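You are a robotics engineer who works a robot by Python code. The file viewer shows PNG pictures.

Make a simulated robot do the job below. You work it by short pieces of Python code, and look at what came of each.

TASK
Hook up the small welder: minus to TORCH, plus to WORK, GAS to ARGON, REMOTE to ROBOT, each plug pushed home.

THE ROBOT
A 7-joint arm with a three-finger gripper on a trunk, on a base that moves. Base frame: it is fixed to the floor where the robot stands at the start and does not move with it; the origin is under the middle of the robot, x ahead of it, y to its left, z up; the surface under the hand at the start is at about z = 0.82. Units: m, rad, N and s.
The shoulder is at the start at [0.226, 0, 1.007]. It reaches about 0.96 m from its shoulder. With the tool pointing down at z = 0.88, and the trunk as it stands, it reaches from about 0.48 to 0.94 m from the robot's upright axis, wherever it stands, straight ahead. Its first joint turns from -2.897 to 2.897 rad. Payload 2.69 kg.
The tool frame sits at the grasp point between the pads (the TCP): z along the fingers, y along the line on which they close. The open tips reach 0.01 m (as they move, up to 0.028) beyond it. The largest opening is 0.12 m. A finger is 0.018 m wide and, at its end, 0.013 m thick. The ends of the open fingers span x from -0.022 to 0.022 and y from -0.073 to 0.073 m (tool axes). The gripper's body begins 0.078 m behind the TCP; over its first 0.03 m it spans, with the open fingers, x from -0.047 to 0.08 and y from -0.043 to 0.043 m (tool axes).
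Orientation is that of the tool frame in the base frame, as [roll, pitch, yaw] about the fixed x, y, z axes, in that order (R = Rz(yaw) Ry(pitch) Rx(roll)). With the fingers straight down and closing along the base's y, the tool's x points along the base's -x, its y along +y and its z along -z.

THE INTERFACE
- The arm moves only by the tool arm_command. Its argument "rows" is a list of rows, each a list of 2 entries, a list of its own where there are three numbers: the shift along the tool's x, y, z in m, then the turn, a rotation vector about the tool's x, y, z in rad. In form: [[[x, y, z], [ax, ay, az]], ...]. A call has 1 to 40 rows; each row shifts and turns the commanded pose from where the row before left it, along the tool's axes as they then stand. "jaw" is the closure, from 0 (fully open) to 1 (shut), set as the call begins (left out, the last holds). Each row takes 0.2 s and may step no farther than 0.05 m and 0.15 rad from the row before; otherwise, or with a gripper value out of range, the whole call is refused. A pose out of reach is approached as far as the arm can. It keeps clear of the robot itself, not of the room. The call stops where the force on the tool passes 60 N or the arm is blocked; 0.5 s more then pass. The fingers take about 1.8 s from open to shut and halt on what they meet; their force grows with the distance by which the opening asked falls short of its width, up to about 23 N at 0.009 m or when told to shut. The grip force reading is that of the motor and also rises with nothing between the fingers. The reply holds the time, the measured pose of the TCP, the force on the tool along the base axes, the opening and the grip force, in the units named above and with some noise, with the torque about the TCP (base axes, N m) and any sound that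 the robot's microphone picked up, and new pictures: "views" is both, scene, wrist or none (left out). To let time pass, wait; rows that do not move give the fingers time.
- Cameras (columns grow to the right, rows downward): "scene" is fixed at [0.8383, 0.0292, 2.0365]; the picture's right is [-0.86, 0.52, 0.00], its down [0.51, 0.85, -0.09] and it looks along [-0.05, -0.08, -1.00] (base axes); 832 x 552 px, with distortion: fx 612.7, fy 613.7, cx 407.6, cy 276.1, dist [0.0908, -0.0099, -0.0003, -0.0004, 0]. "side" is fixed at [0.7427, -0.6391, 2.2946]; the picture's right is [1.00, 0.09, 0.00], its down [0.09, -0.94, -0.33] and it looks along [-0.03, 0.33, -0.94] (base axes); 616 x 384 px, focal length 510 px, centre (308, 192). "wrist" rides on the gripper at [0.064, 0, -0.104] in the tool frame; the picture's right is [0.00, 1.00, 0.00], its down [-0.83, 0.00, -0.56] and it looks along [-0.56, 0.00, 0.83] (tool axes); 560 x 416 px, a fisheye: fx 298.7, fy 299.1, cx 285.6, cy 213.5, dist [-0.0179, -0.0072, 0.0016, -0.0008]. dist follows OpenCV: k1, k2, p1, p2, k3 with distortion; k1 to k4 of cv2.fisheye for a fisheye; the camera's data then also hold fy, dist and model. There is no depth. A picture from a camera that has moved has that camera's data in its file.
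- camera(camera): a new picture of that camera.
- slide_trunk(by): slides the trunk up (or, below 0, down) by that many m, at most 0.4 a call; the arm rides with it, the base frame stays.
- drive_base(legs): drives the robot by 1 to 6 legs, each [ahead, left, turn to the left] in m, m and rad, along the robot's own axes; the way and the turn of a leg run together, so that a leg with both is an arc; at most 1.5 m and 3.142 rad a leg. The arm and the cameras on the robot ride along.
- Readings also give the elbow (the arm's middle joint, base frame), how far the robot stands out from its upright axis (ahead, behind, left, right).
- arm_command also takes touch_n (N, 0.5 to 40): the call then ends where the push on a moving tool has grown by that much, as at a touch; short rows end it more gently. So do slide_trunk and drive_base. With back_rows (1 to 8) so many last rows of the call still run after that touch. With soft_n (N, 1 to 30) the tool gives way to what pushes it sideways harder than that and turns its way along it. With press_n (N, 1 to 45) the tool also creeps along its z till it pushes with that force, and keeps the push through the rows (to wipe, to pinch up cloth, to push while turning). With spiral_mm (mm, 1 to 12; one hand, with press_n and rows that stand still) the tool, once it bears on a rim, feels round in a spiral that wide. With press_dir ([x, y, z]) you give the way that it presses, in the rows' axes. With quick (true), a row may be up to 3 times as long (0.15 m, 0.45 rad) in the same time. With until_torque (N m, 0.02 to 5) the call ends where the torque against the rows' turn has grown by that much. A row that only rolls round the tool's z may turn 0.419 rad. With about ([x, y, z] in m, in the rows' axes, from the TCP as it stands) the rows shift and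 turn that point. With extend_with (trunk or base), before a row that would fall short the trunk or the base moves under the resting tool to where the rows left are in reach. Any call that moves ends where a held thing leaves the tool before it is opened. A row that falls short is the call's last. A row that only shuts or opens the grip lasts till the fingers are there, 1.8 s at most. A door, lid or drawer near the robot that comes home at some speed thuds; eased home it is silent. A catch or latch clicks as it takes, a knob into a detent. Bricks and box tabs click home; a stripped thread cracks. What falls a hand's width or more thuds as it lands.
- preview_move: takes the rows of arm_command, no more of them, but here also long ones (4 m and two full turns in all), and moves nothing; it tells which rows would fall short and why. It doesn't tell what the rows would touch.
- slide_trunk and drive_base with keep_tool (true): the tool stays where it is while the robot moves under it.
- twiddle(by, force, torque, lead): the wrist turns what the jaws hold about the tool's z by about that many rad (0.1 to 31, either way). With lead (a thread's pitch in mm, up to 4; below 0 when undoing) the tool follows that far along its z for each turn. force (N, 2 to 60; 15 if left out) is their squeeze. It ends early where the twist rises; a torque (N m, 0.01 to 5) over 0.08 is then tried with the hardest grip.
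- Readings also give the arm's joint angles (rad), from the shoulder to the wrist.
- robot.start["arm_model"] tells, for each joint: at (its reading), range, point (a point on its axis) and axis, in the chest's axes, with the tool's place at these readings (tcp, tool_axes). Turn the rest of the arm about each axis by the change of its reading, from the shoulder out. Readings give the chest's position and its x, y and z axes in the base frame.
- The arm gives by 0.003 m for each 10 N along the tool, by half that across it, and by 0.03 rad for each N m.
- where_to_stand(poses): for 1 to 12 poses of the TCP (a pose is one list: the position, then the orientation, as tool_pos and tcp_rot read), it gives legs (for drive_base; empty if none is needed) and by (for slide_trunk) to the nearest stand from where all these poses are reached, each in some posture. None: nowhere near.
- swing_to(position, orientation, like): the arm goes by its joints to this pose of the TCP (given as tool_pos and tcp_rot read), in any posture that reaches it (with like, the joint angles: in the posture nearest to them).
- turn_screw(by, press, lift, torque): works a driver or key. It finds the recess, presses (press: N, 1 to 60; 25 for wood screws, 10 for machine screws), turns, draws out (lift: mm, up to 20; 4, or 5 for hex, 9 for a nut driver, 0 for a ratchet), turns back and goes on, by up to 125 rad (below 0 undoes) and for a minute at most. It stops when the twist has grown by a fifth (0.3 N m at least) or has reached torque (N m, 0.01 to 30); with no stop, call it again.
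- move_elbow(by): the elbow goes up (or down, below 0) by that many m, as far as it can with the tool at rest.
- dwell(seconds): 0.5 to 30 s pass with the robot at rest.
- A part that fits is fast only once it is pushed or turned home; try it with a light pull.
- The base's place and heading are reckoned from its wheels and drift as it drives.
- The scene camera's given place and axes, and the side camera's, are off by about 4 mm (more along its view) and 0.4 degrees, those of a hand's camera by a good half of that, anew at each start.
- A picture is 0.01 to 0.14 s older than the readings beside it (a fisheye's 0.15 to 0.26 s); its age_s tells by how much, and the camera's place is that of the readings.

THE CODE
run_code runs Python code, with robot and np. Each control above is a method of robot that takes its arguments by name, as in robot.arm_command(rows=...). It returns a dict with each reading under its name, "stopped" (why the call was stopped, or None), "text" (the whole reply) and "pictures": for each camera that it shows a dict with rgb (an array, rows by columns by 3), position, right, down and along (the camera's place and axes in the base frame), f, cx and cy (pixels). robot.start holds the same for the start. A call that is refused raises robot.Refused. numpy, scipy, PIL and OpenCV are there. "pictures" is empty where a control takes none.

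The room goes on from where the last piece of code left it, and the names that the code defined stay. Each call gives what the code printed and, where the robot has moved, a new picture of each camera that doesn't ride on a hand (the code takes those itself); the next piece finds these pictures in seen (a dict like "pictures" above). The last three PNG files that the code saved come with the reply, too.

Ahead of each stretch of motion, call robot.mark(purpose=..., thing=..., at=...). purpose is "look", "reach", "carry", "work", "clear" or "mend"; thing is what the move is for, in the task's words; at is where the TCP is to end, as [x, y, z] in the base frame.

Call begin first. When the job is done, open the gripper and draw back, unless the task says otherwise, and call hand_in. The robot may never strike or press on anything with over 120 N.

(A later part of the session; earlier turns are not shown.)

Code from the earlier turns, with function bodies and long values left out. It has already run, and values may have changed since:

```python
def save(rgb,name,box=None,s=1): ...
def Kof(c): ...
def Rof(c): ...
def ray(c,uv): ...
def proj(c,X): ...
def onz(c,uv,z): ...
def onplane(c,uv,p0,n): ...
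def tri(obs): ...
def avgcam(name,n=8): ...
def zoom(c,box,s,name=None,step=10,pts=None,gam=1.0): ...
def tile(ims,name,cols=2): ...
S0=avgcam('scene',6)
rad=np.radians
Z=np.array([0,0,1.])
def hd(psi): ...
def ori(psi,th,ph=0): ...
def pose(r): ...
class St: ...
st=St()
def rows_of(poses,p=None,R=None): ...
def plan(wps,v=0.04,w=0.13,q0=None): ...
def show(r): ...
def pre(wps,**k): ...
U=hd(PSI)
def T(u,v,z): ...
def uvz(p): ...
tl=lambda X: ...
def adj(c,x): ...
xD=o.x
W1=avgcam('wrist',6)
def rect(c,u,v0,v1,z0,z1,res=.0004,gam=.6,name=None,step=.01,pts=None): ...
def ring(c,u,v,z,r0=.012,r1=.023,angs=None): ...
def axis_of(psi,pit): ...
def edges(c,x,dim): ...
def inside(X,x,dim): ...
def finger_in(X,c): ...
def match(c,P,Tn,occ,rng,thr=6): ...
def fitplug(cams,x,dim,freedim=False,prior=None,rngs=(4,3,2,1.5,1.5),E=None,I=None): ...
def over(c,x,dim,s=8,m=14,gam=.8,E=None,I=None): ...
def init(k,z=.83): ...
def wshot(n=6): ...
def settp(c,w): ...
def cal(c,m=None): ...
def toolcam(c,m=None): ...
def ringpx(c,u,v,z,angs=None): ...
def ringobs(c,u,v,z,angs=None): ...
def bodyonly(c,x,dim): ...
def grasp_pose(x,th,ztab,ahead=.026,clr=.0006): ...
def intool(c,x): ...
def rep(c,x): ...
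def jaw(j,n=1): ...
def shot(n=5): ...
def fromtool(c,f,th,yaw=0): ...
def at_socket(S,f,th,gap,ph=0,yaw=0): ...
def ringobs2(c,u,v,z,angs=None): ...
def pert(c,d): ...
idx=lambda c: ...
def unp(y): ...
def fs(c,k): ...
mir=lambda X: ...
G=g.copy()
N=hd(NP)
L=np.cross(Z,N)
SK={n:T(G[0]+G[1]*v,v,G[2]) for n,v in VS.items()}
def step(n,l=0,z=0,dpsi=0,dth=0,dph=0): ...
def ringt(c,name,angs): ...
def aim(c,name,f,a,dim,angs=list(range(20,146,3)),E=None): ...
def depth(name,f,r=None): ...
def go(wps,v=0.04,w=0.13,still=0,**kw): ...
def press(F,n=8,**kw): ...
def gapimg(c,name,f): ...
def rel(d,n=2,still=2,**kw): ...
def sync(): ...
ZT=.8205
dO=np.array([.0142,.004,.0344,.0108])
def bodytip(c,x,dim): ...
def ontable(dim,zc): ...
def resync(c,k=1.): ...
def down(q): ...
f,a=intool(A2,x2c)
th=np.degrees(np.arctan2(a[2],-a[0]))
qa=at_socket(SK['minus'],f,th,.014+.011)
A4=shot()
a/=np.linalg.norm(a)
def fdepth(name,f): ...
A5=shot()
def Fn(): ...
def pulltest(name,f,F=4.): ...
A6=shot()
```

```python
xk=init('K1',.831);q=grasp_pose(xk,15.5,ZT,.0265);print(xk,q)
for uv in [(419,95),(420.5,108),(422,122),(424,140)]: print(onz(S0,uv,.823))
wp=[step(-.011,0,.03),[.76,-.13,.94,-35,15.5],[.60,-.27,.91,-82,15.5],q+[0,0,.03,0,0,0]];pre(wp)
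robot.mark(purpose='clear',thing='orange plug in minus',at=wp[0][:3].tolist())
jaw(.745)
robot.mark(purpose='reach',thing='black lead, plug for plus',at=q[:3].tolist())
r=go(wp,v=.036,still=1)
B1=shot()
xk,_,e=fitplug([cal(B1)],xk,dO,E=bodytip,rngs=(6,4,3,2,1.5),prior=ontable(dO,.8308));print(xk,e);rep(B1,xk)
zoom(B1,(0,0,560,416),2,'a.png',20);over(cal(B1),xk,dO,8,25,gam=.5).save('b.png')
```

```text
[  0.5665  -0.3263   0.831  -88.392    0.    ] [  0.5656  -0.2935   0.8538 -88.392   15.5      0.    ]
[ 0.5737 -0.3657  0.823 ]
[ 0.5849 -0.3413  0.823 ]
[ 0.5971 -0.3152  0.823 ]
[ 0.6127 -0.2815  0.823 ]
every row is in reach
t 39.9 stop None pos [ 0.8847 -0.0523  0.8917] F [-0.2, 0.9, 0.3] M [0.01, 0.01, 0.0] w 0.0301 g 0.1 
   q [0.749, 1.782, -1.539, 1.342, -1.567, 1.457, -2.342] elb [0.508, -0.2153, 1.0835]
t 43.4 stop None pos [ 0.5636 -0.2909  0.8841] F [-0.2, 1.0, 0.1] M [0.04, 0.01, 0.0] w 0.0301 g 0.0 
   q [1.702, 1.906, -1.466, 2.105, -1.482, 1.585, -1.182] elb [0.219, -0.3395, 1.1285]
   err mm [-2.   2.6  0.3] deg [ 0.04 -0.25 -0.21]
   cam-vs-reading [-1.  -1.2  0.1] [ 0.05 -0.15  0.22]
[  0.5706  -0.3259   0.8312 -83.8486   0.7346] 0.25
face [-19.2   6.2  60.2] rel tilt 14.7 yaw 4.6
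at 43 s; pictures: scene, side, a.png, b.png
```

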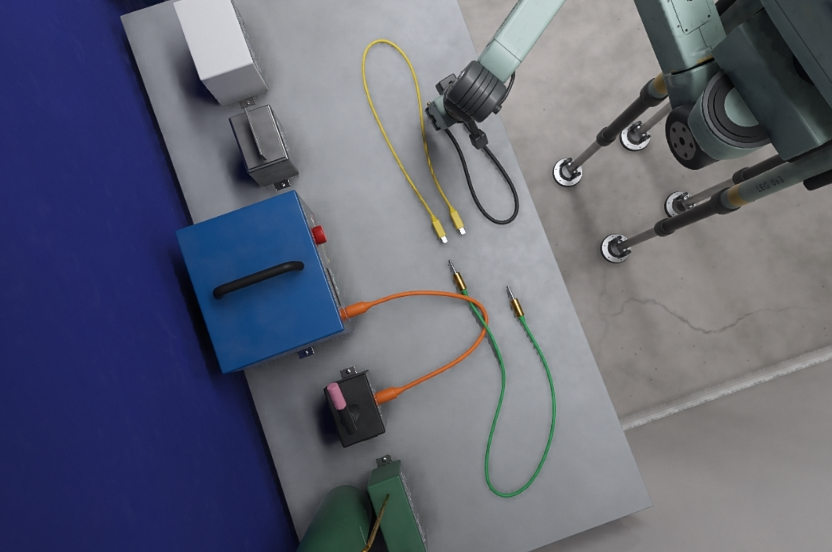

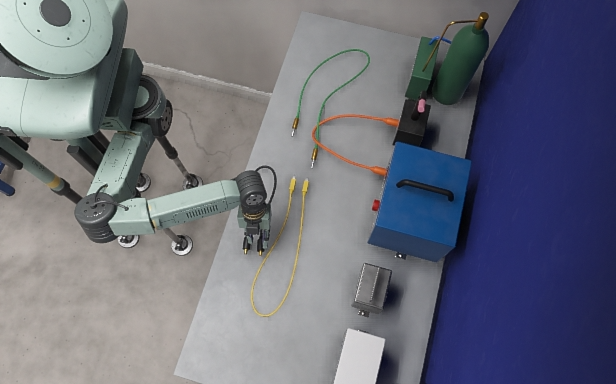

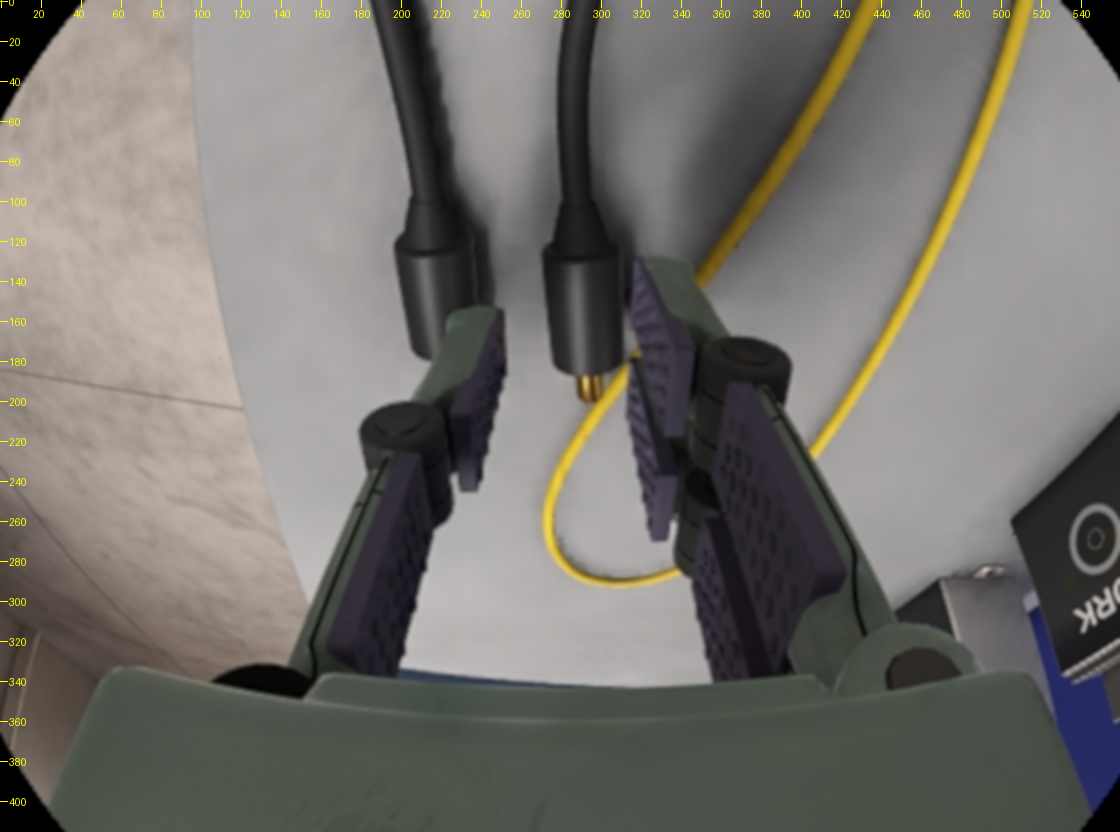

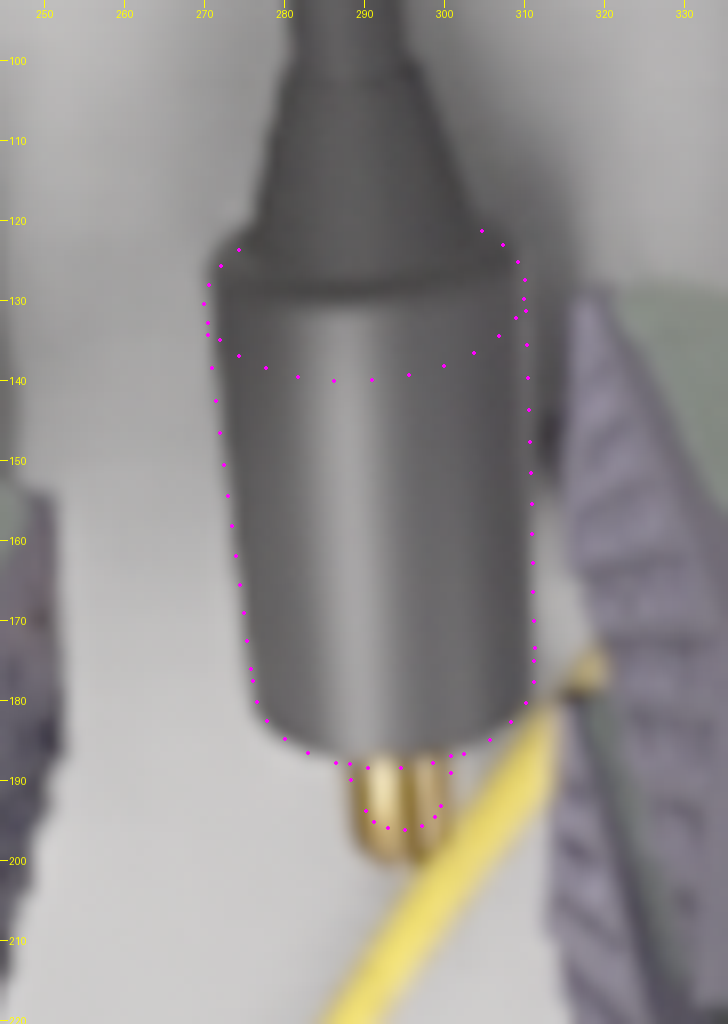

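```python
def multifit(c,x,dim,zc,pits=(0,4,8,12,15),E=bodytip):
    out=[]
    for pt in pits:
        x0=x.copy();cc=cal(c);uv=proj(cc,x[:3]-.017*axis_of(x[3],x[4]));mid=onz(cc,uv,zc+.017*np.sin(rad(pt)))
        x0[:3]=mid+.017*axis_of(x[3],pt);x0[4]=pt
        o=fitplug([cc],x0,dim,E=E,rngs=(4,3,2,1.5),prior=ontable(dim,zc));n=match(cc,*E(cc,o[0],dim),lambda X:inside(X,o[0],dim),1.2)[0].sum()
        print(pt,o[0],o[2],n);out.append((n,o[0]))
    return max(out,key=lambda t:t[0])[1]
xk=multifit(B1,xk,dO,.8305);rep(B1,xk)
print('knob face',[uvz(onplane(cal(W1),(169.5,327),T(u,0,0),U)) for u in(.895,.898)],[uvz(onplane(cal(A6),uv,T(.9133,0,0),U)) for uv in((44,330),(27,361))])
print(ring(cal(B1),.9138,-.2338,.869,angs=list(range(90,300,5))))
tile([over(cal(B1),xk,dO,7,25,gam=.5),zoom(B1,(175,85,265,205),7,gam=.5)],'b.png')
tile([rect(cal(A6),.9133,-.09,.02,.84,.985,.0002),rect(cal(A6),.897,-.09,.02,.84,.985,.0002),rect(cal(W1),.897,-.09,.02,.84,.985,.0002)],'a.png',3)
```

```text
0 [  0.5705  -0.3249   0.8324 -83.737    3.1022] 0.36 45
4 [  0.5703  -0.322    0.8373 -84.1047  11.5516] 0.3 58
8 [  0.5704  -0.3219   0.8373 -84.1137  11.5457] 0.24 58
12 [  0.5704  -0.322    0.8373 -84.0784  11.5579] 0.26 57
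15 [  0.5704  -0.3219   0.8374 -84.1097  11.58  ] 0.25 57
face [-17.1   6.2  53.3] rel tilt 3.9 yaw 4.4
knob face [array([ 0.895 , -0.0191,  0.9568]), array([ 0.898 , -0.0217,  0.9563])] [array([ 0.9133, -0.0086,  0.9499]), array([ 0.9133, -0.0166,  0.9708])]
(array([-0.2331,  0.868 ,  0.0171]), 42, 0.02)
at 43 s; pictures: b.png, a.png
```

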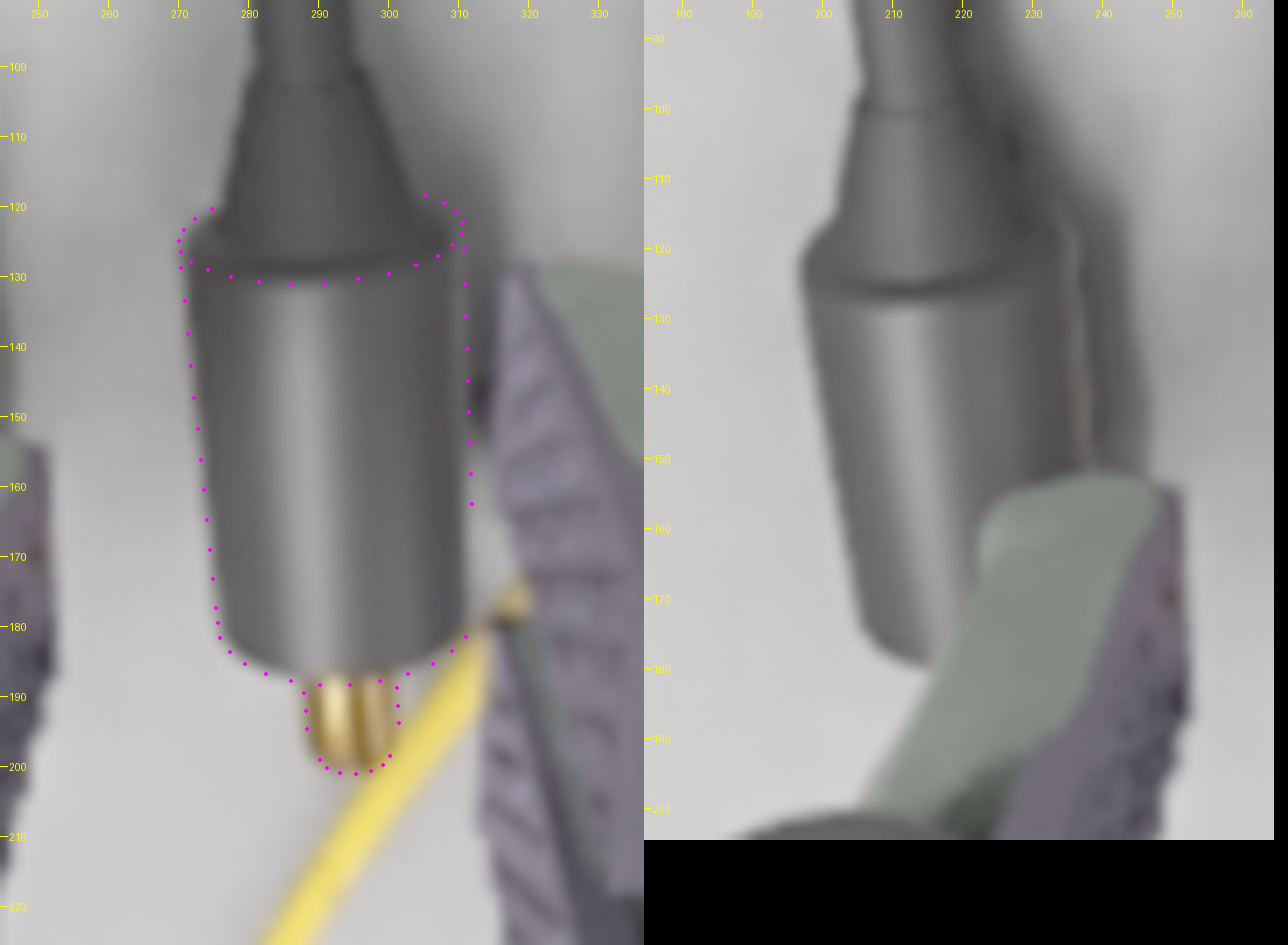

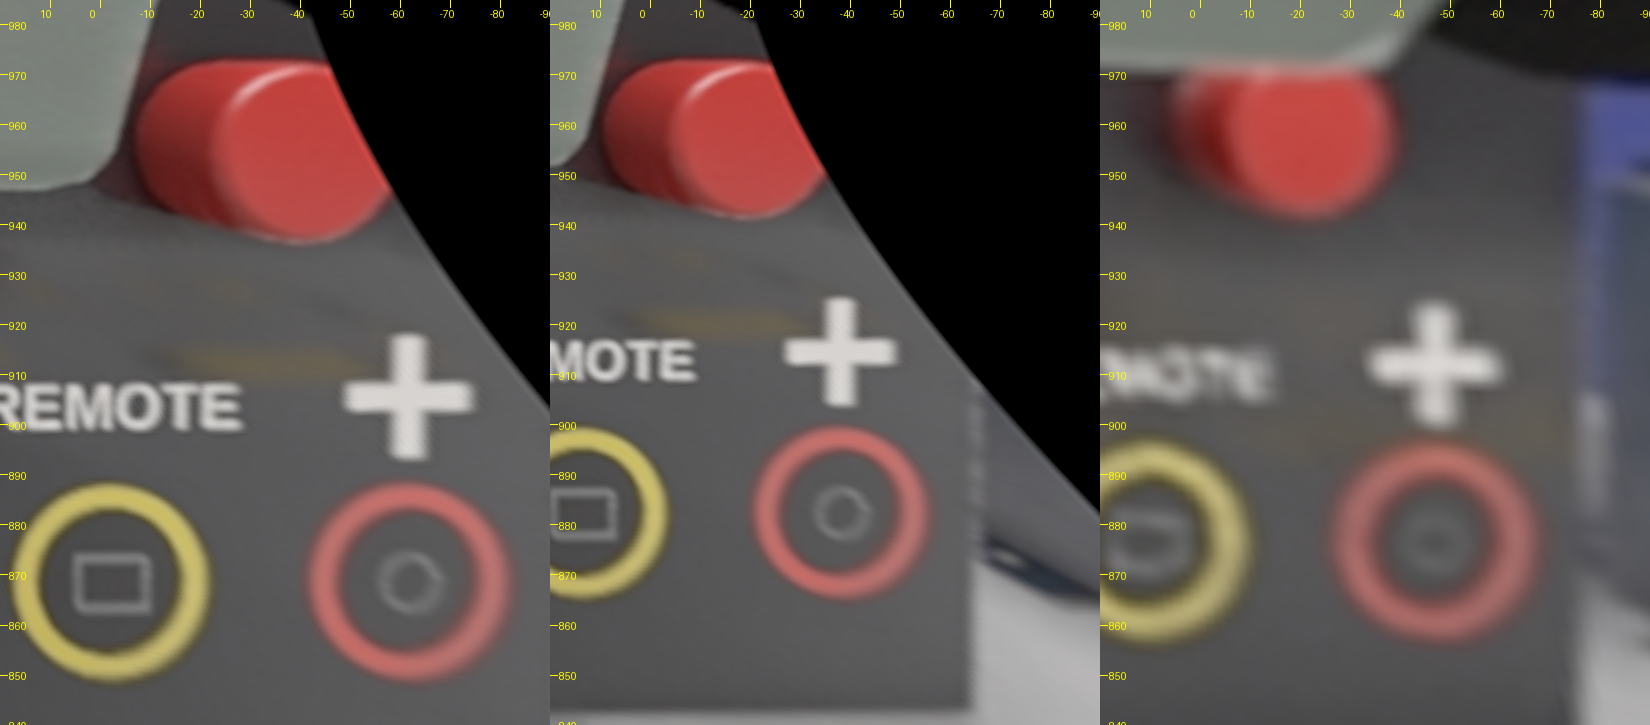

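```python
xk2=multifit(B1,init('K2',.831)+[.002,0,0,2,0],dO,.8305,pits=(4,8,12))
q=grasp_pose(xk,24.5,ZT,.0268,0);lat=np.cross(Z,hd(xk[3]))
print('K2 lateral',[(xk2[:3]-s*axis_of(*xk2[3:])-xk[:3])@lat for s in(0,.035)])
q[:3]+=.001*lat;print(q)
resync(B1)
def down(q,over=.003):
    go([q+[0,0,.022,0,0,0],q+[0,0,.004,0,0,0]],v=.012,w=.09)
    return go([q+[0,0,-over,0,0,0]],v=.0016,touch_n=2.5)
r=down(q)
B2=shot()
xkb,_,e=fitplug([cal(B2)],xk,dO,E=bodytip,rngs=(4,3,2,1.5,1.5),prior=ontable(dO,.8305));print(xkb,e);rep(B2,xkb)
over(cal(B2),xkb,dO,7,45,gam=.5).save('b.png')
```

```text
4 [  0.5271  -0.3196   0.8305 -91.6902  -4.5666] 0.05 28
8 [  0.5286  -0.3205   0.8366 -87.8062  10.1395] 0.2 29
12 [  0.528   -0.3199   0.8338 -88.942    5.5685] 0.16 32
K2 lateral [np.float64(-0.04192634421758883), np.float64(-0.038988859230967544)]
[  0.5676  -0.2854   0.8549 -84.1047  24.5      0.    ]
t 44.9 stop None pos [ 0.5694 -0.2855  0.8595] F [-0.1, -0.1, -0.2] M [-0.03, -0.01, 0.0] w 0.0301 g 0.0 
   q [1.646, 1.855, -1.524, 2.21, -1.7, 1.63, -1.108] elb [0.2351, -0.3478, 1.1101]
   err mm [ 1.8 -0.1  0.6] deg [-0.05 -0.25  0.18]
t 46.5 stop stopped in row 6: the force on the tool changed by as much as was asked; the commanded pose now lies on the row's line, as far along as the tool got pos [ 0.5691 -0.2846  0.8543] F [-0.4, 1.0, 1.0] M [0.02, -0.04, 0.0] w 0.0301 g 0.1 
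   q [1.646, 1.85, -1.531, 2.211, -1.707, 1.625, -1.105] elb [0.2359, -0.3467, 1.1056]
   err mm [ 1.5  0.8 -0. ] deg [-0.07 -0.14  0.14]
   cam-vs-reading [-0.7 -1.2  1.3] [ 0.11 -0.02 -0.09]
[  0.5709  -0.3218   0.8374 -84.4237  11.7929] 0.29
face [-26.   -1.7  31.1] rel tilt 12.7 yaw -0.4
at 47 s; pictures: scene, side, b.png
```

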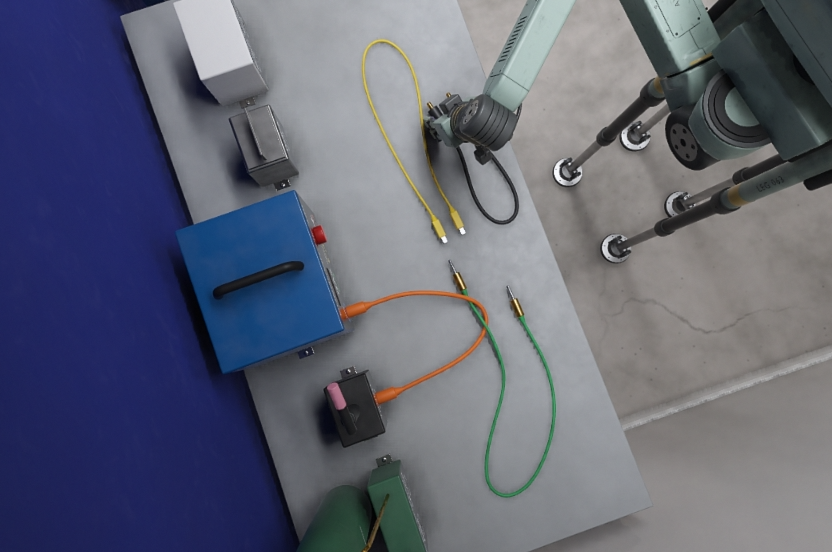

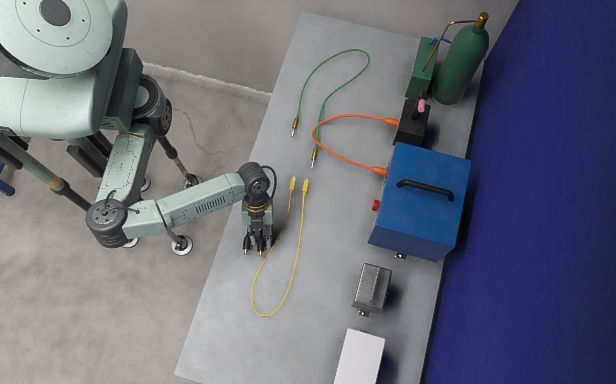

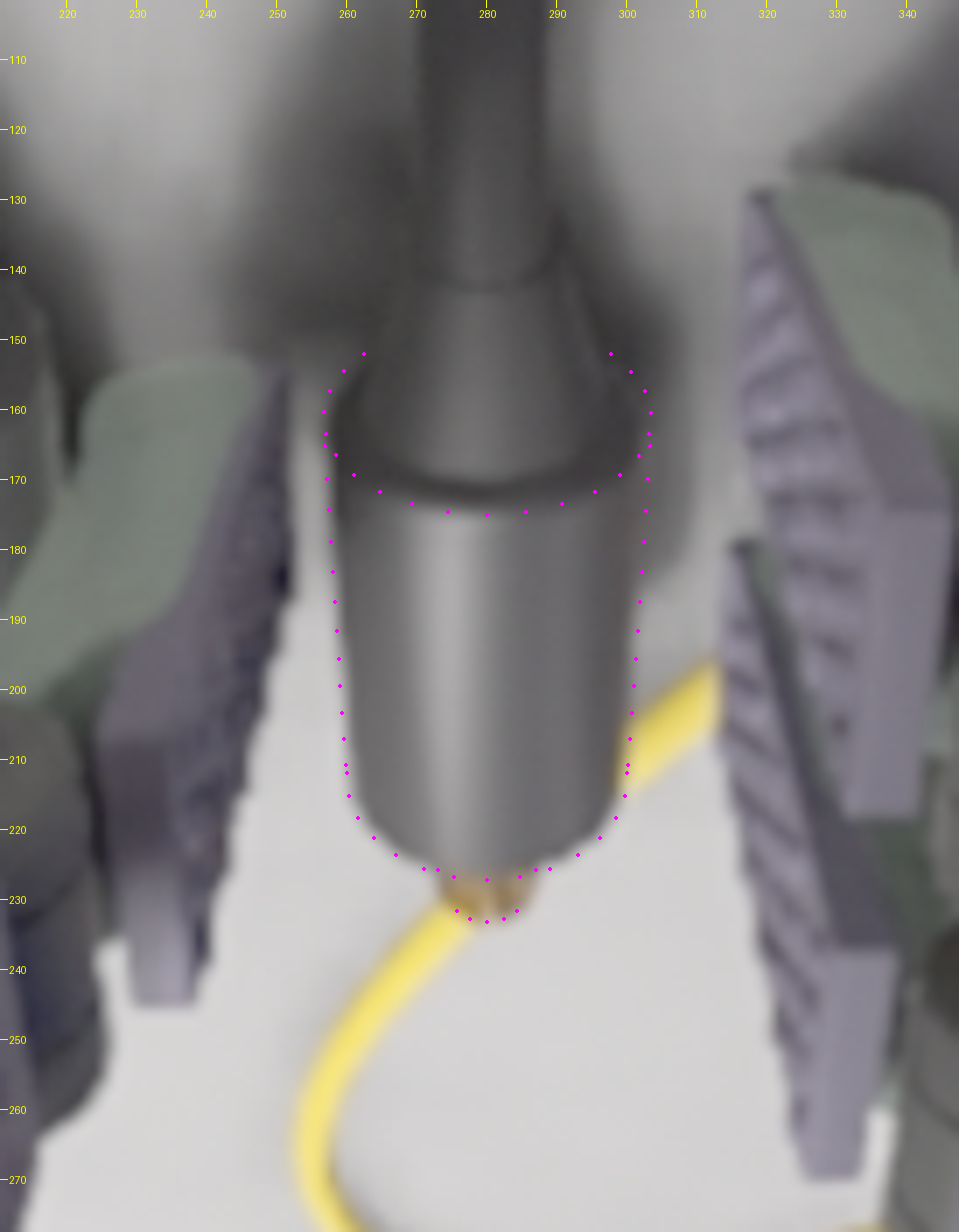

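```python
def hold(c,x):
    f,a=intool(c,x);f[1]=0;a[1]=0;a/=np.linalg.norm(a);return f,a,np.degrees(np.arctan2(a[2],-a[0]))
jaw(1);B3=shot();f,a,th=hold(B2,xkb);resync(B3,.7)
assert .0205<st.r['gripper_width']<.0235
qa=at_socket(SK['plus']+.0005*L,f,th,.014+.011,ph=18);print(qa)
robot.mark(purpose='carry',thing='black lead, plug for plus',at=qa[:3].tolist())
r=go([[.572,-.288,.89,-80,22],[.65,-.285,.925,-42,16,4],[.765,-.235,.905,-14,th,15],qa],v=.03,w=.12,still=1)
B4=shot();aim(B4,'plus',f,a,dO,list(range(-10,160,3)))
tile([over(cal(B3),fromtool(B3,f,th),dO,6,30,gam=.5),over(cal(B4),fromtool(B4,f,th),dO,6,50,gam=.5)],'b.png')
```

```text
t 47.3 stop None pos [ 0.569  -0.2847  0.8543] F [0.4, -0.4, -0.2] M [0.0, 0.0, -0.03] w 0.0221 g 23.0 
   q [1.646, 1.85, -1.531, 2.211, -1.707, 1.625, -1.105] elb [0.2359, -0.3467, 1.1056]
   cam-vs-reading [-0.5 -1.2  1.2] [ 0.11 -0.   -0.09]
[  0.827   -0.2325   0.8924 -10.8     12.7324  18.    ]
t 50.9 stop None pos [ 0.8277 -0.232   0.8934] F [0.8, 0.9, 0.1] M [-0.02, -0.02, -0.02] w 0.0221 g 23.1 
   q [1.127, 1.616, -1.351, 1.278, -1.379, 1.477, -2.751] elb [0.4108, -0.3096, 1.0311]
   err mm [0.7 0.5 1. ] deg [-0.17 -0.   -0.12]
   cam-vs-reading [-0.4 -0.7 -1. ] [ 0.09 -0.    0.13]
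socket-tip: map [10.3 -0.7 -0.5] ring on plane [10.3  0.9  0.6] ring by size [14.   1.8 -2.2] 39 0.05
axis [-10.8493   0.0282]
at 51 s; pictures: scene, side, a.png, b.png
```

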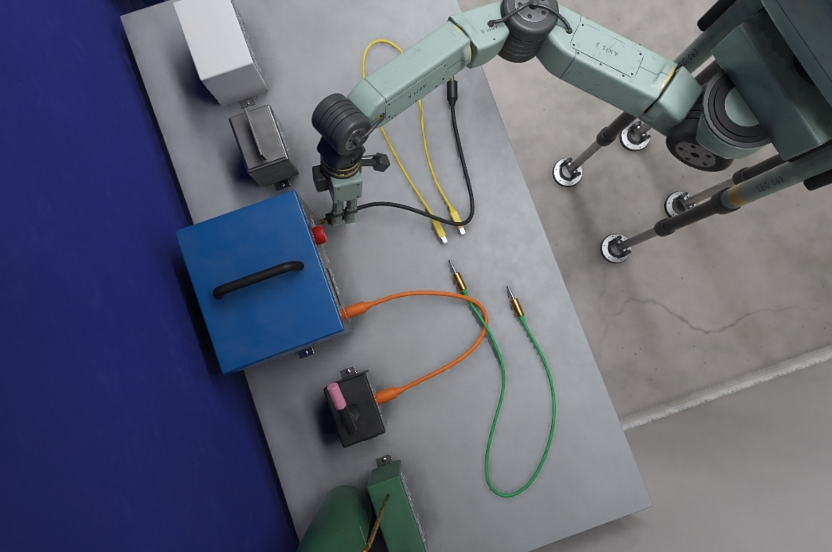

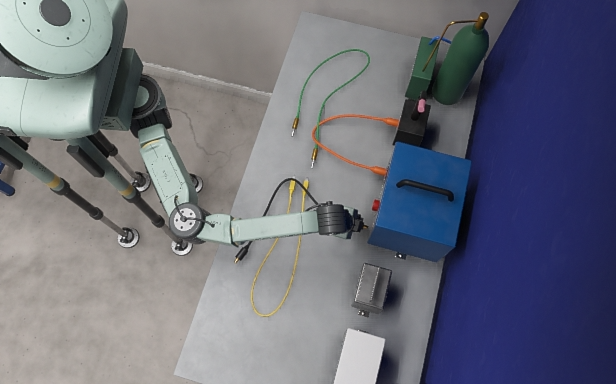

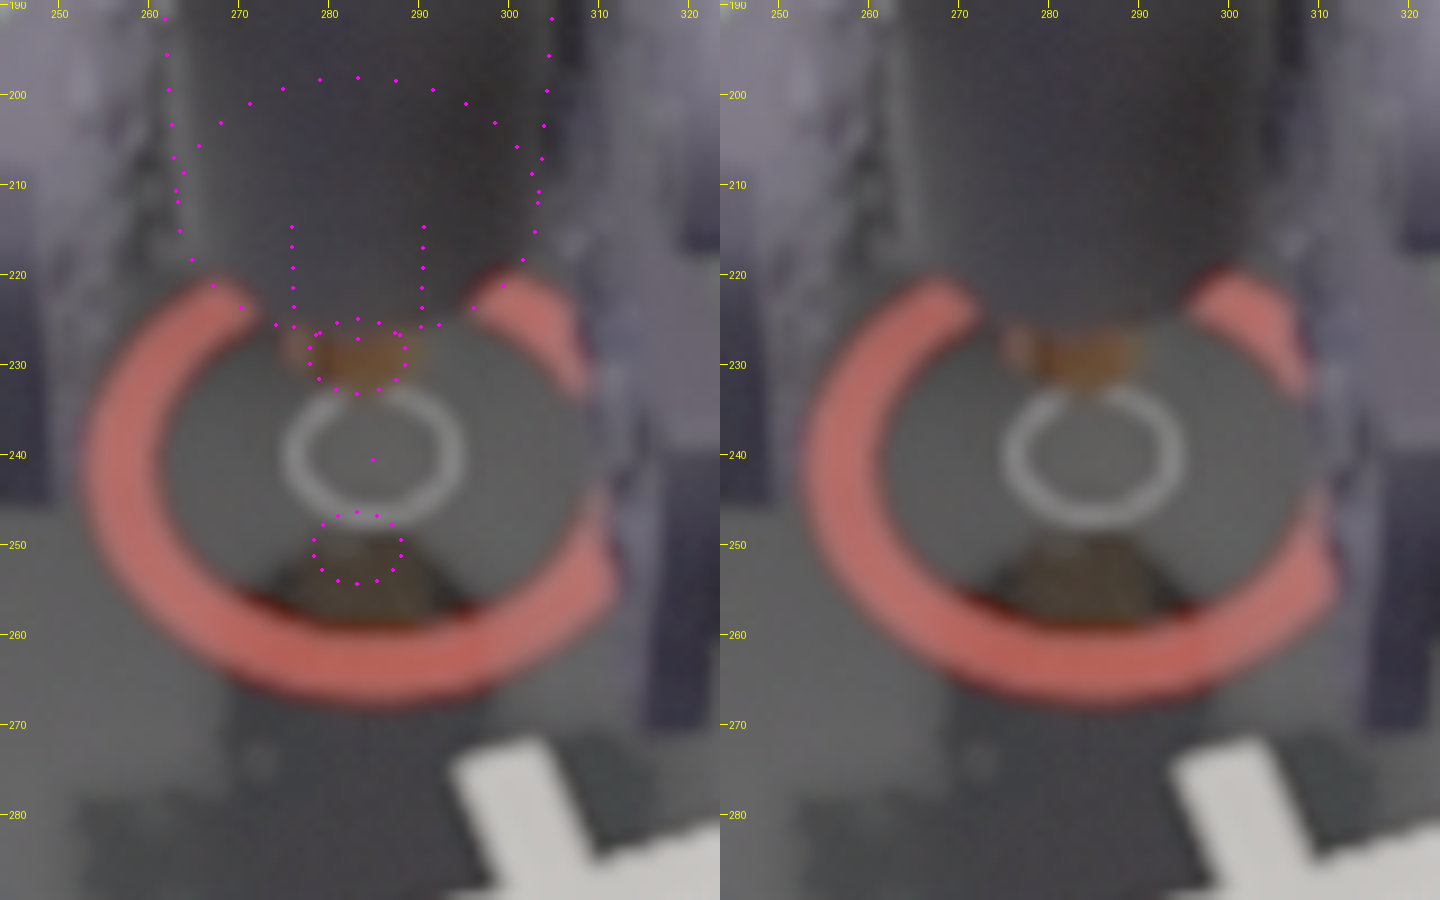

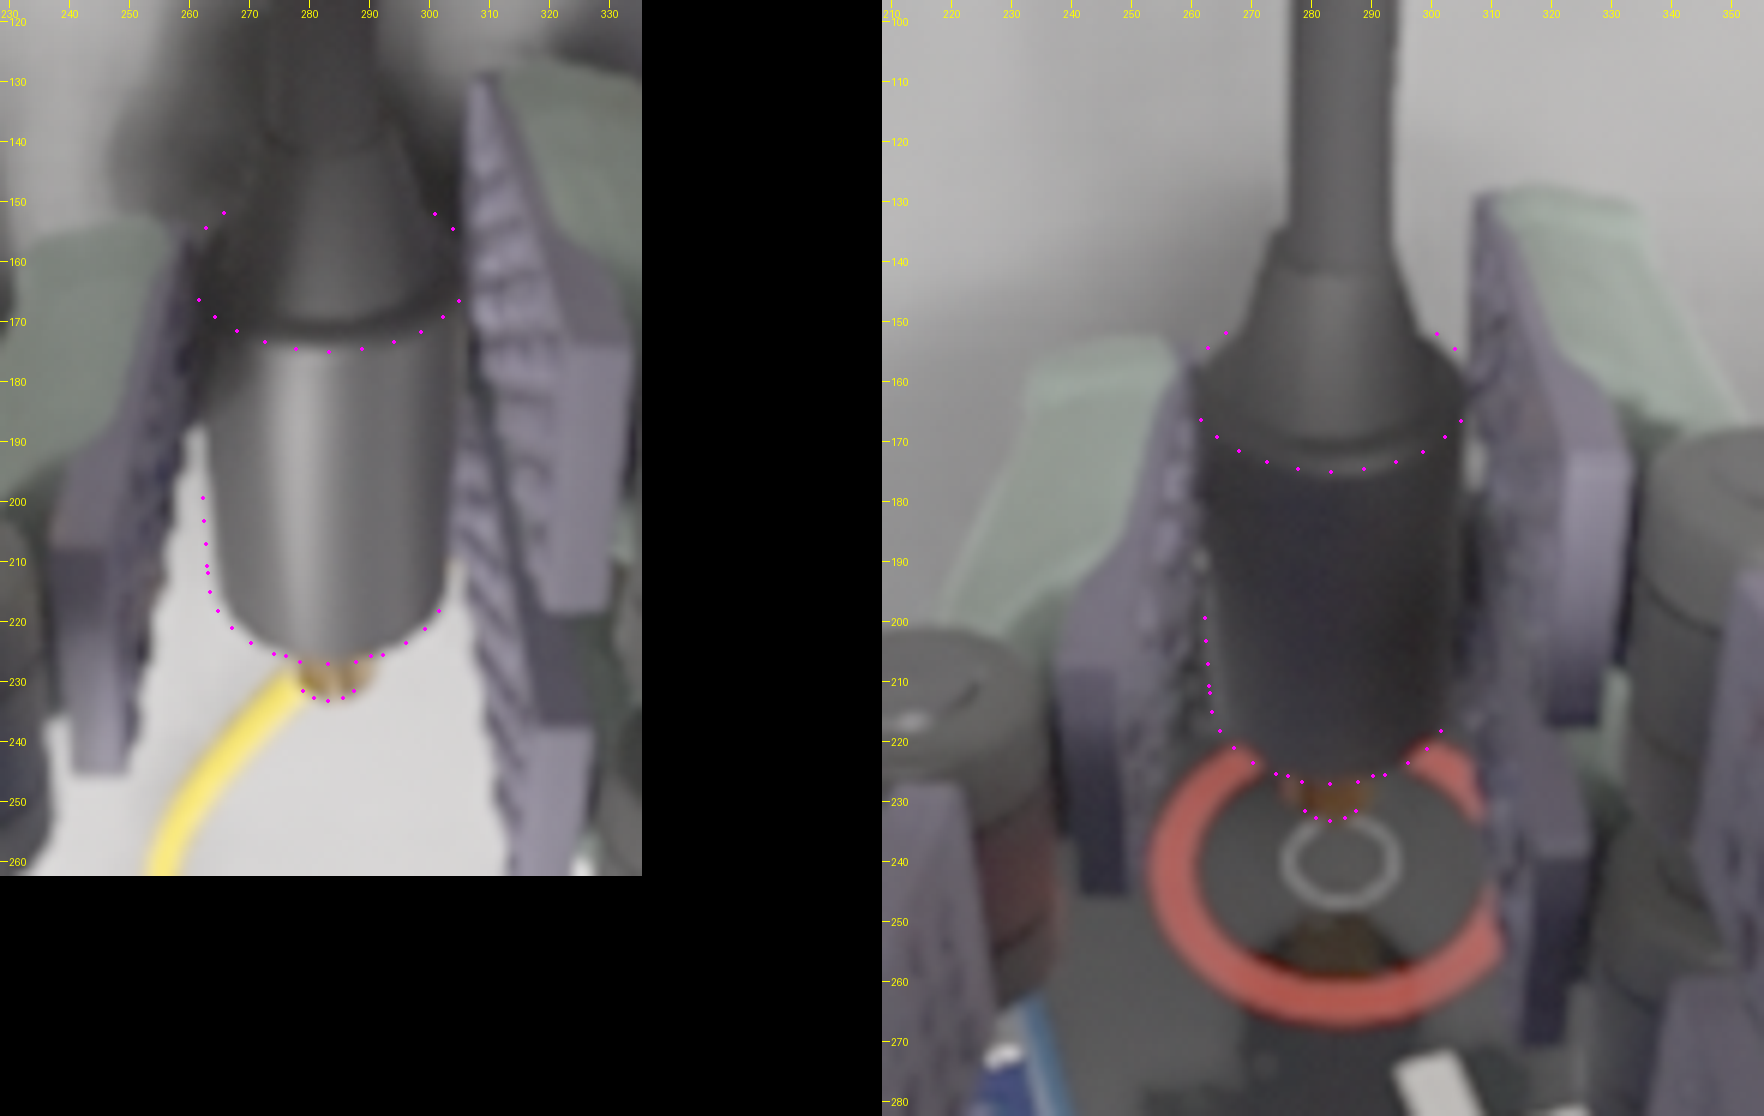

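```python
robot.mark(purpose='work',thing='black plug into plus',at=step(.025)[:3].tolist())
r=go([step(.007,.0006,0),step(.020,.0006,0)],v=.003,touch_n=7);depth('plus',f)
if fdepth('plus',f)>-.0115:
    r=press(25,9);depth('plus',f)
def gapimg(c,name,f,up=None):
    p,R=c['tp'];cc=cal(c);F=p+R@f;a=uvz(SK[name]);w=np.cross(N,R[:,1]);a0=np.degrees(np.arctan2(w[2],w@L))
    x,n,e=ring(cc,a[0],a[1],a[2],angs=list(a0+np.arange(-50,51,3)));top=T(a[0],x[0],x[1])+x[2]*w;d=top-cc['position'];k=((F-cc['position'])@w+G[3])/(d@w)
    print('   gap by picture mm',((cc['position']+k*d-F)@N*1e3).round(2),n,e)
B5=shot();gapimg(B5,'plus',f);over(cal(B5),fromtool(B5,f,th),dO,6,50,gam=.5).save('b.png')
```

```text
t 53.2 stop stopped in row 9: the force on the tool changed by as much as was asked; the commanded pose now lies on the row's line, as far along as the tool got pos [ 0.8431 -0.2344  0.8928] F [2.1, 0.1, -1.4] M [-0.01, -0.07, -0.01] w 0.0221 g 22.7 
   q [1.08, 1.621, -1.354, 1.199, -1.382, 1.48, -2.78] elb [0.4235, -0.3007, 1.0365]
   err mm [0.1 0.4 0.4] deg [-0.27  0.08 -0.14]
   face-socket (n,l,z) mm [-8.8  1.5  0.3] F(n,l,z) [ 2.   0.5 -1.4] ["stopped in row 9: the force on the tool changed by as much as was asked; the commanded pose now lies on the row's line, as far along as the tool got"]
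t 55.2 stop None pos [ 0.8513 -0.2362  0.8943] F [-22.4, 3.6, -1.8] M [0.11, 0.48, 0.14] w 0.0221 g 22.8 
   q [1.031, 1.627, -1.356, 1.108, -1.37, 1.508, -2.826] elb [0.4365, -0.2887, 1.0361]
   face-socket (n,l,z) mm [-1.   1.8  1.2] F(n,l,z) [-22.7  -0.7  -1.8] ['mean force: [-14.9, 2.27, -0.86]', 'heard: snap']
   cam-vs-reading [-0.1 -0.2  0.7] [-0.    0.08 -0.03]
   gap by picture mm 0.58 26 0.04
at 55 s; pictures: scene, side, b.png
```

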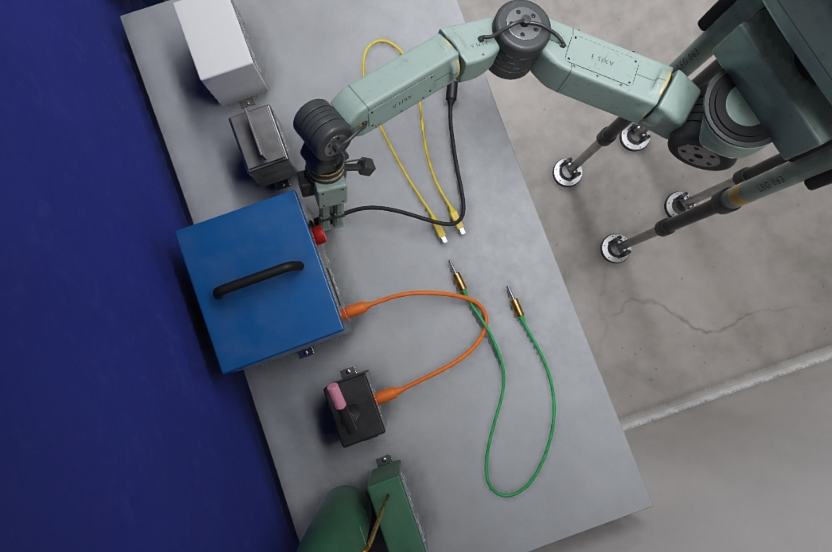

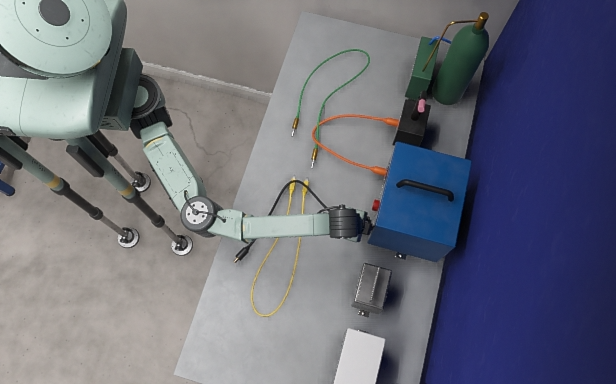

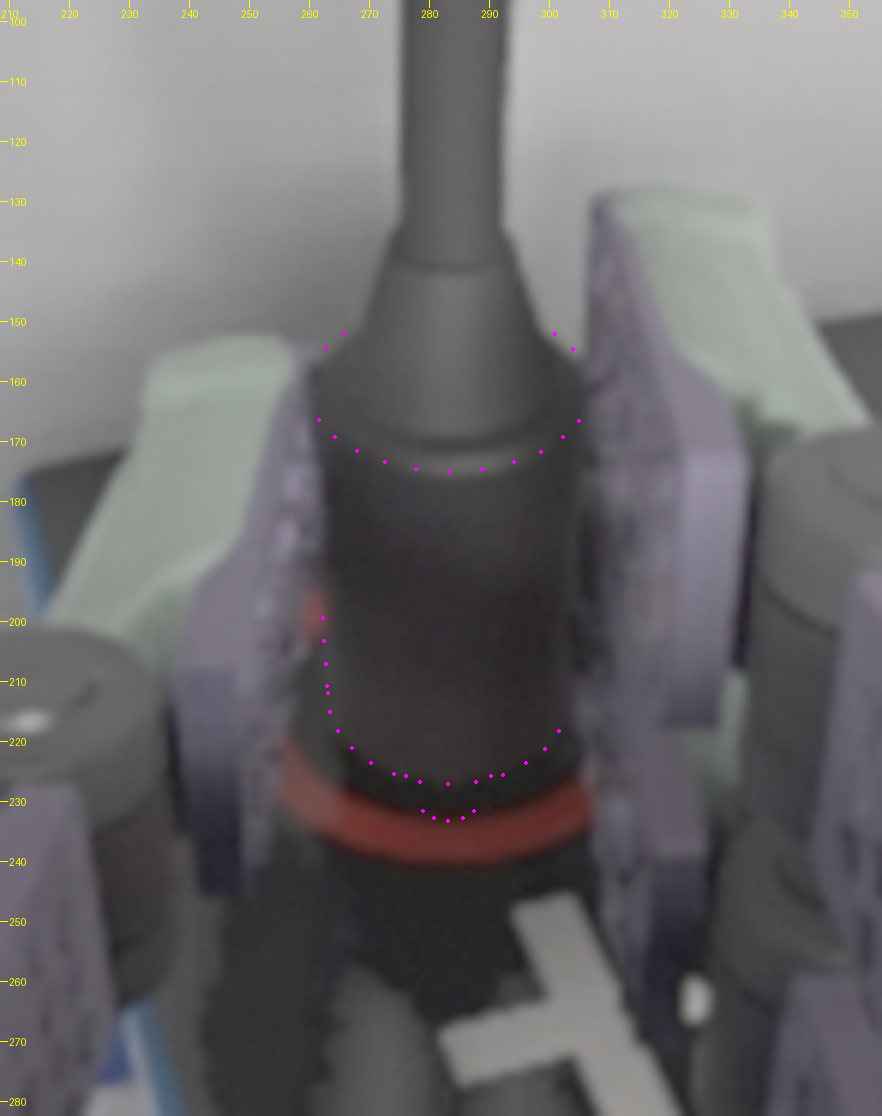

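```python
def pulltest(name,f,F=4.,k=2850):
    F0=np.array(st.r['ft_force'])@N;d=(F-.5-F0)/k
    rel(-d*N,4);depth(name,f)
    for _ in range(2):
        if Fn()<F-1.5: rel(-(F-Fn())/3100*N,1);depth(name,f)
pulltest('plus',f)
B6=shot();gapimg(B6,'plus',f);sync()
Sn=avgcam('scene',4);Dn=adj(avgcam('side',4),xD)
tile([zoom(Sn,(430,65,480,120),11,gam=.7),zoom(Dn,(220,230,265,275),13,gam=.7)],'a.png')
qw=at_socket(SK['work'],f,13,-.01)
pre([step(-.012,-.008,.03),[.52,-.32,.88,-122,20,0],[.7,-.38,.91,-30,14,0],qw])
```

```text
t 56.5 stop None pos [ 0.8503 -0.2363  0.8934] F [-1.0, -0.3, -0.3] M [-0.02, 0.08, 0.0] w 0.0221 g 22.8 
   q [1.056, 1.621, -1.354, 1.154, -1.381, 1.482, -2.805] elb [0.4322, -0.2967, 1.034]
   face-socket (n,l,z) mm [-1.3  1.1  1. ] F(n,l,z) [-0.9 -0.5 -0.3] ['mean force: [-0.83, -0.07, -0.06]']
t 57.2 stop None pos [ 0.8501 -0.2362  0.8931] F [6.2, -0.4, -0.7] M [-0.02, -0.08, 0.02] w 0.0221 g 22.6 
   q [1.065, 1.62, -1.353, 1.168, -1.382, 1.473, -2.8] elb [0.4303, -0.2958, 1.0331]
   face-socket (n,l,z) mm [-1.4  1.3  0.9] F(n,l,z) [ 6.2  0.8 -0.7] ['mean force: [5.48, -0.73, -0.84]']
   cam-vs-reading [0.1 1.4 1.1] [ 0.14 -0.   -0.  ]
   gap by picture mm 0.21 25 0.03
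would fall short: row 33, 34 (row 33: joint 7 at its end (1 is at the shoulder); short by 0.013 m and 0.035 rad; another posture of the arm reaches the last pose; with extend_with the robot looks for a place from which the rows are in reach)
at 57 s; pictures: scene, side, a.png
```

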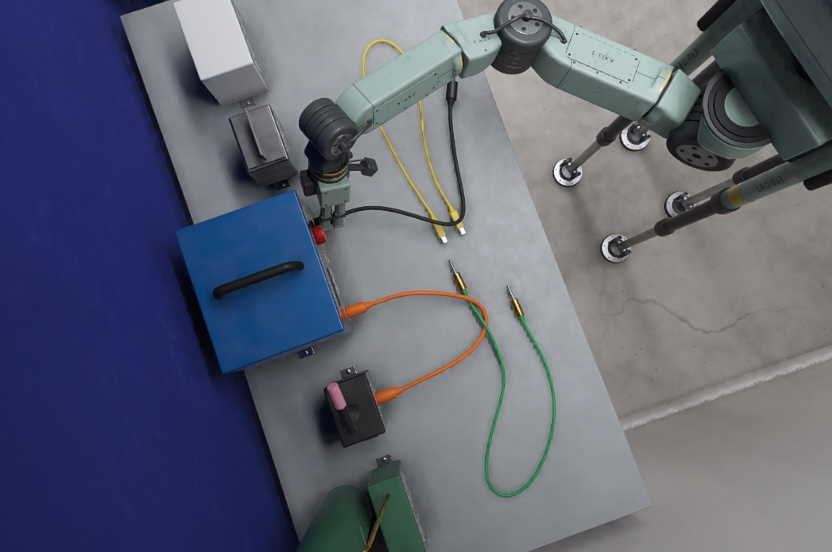

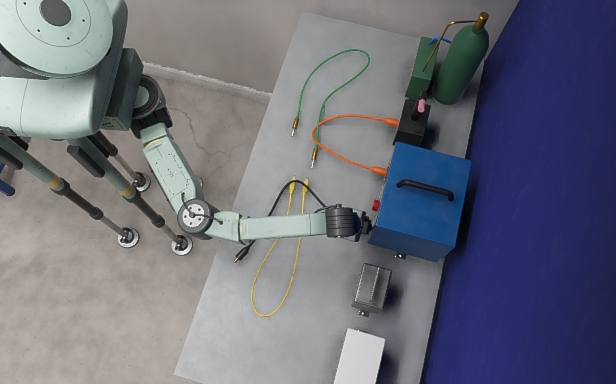

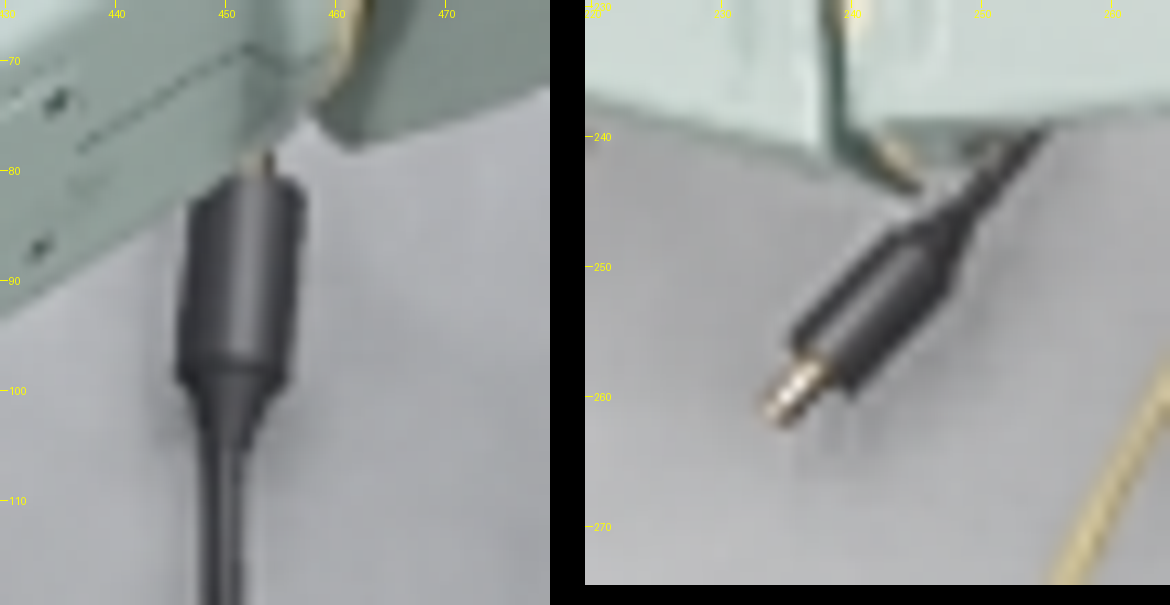

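```python
fa=onz(Sn,(452.3,81),.834);re=onz(Sn,(450.3,99),.831);d=fa-re;xk=np.r_[fa+[.002,.002,0],np.degrees(np.arctan2(d[1],d[0])),5];print(xk)
print(tri([(Sn,(452.3,81)),(Dn,(237.6,257.8))]),tri([(Sn,(450.3,99)),(Dn,(245.5,249.3))]))
q=grasp_pose(xk,19,ZT,.0265)
wp=[step(-.010,-.009,.028),[.70,-.29,.94,-55,16,5],[.55,-.305,.905,-115,19,0],q+[0,0,.03,0,0,0]]
pre(wp+[[.7,-.38,.91,-30,14,-12],at_socket(SK['work'],f,12,-.012,ph=-22)])
robot.mark(purpose='clear',thing='black plug in plus',at=wp[0][:3].tolist())
jaw(.73)
robot.mark(purpose='reach',thing='black lead, plug for WORK',at=q[:3].tolist())
r=go(wp,v=.036,w=.14,still=1)
C1=shot()
xk=multifit(C1,xk,dO,.8305);rep(C1,xk)
zoom(C1,(0,0,560,416),2,'a.png',20);over(cal(C1),xk,dO,8,25,gam=.5).save('b.png')
```

```text
[   0.5062   -0.3499    0.834  -127.3044    5.    ]
(array([ 0.5045, -0.3527,  0.832 ]), [array([-0.4,  0.2]), array([-0.3, -0.1])]) (array([ 0.5245, -0.3248,  0.8268]), [array([ 0.1, -0. ]), array([0.1, 0. ])])
every row is in reach
t 58.2 stop None pos [ 0.8503 -0.2362  0.8933] F [0.4, 0.6, 0.8] M [-0.01, 0.01, -0.01] w 0.0321 g 0.0 
   q [1.061, 1.62, -1.353, 1.162, -1.382, 1.475, -2.801] elb [0.4307, -0.2929, 1.0346]
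t 62.2 stop None pos [ 0.5255 -0.3211  0.885 ] F [-0.5, -0.1, 0.4] M [0.02, -0.02, -0.02] w 0.0321 g 0.0 
   q [1.696, 1.948, -1.538, 2.016, -1.407, 1.709, -0.613] elb [0.2185, -0.3342, 1.1433]
   err mm [-1.5  1.6  0.5] deg [-0.03 -0.29 -0.24]
   cam-vs-reading [-0.4  0.2 -0.1] [-0.14  0.07  0.09]
0 [   0.5058   -0.3483    0.8304 -126.8562    0.    ] 0.43 64
4 [   0.5053   -0.3486    0.8304 -127.7901    0.    ] 0.45 60
8 [   0.5058   -0.3491    0.8325 -126.1127    3.4029] 0.48 34
12 [   0.5056   -0.3492    0.8327 -126.3291    3.6932] 0.43 35
15 [   0.5058   -0.3492    0.8336 -125.8398    5.2464] 0.46 34
face [-14.    0.9  62.5] rel tilt 18.9 yaw 0.6
at 62 s; pictures: scene, side, a.png, b.png
```

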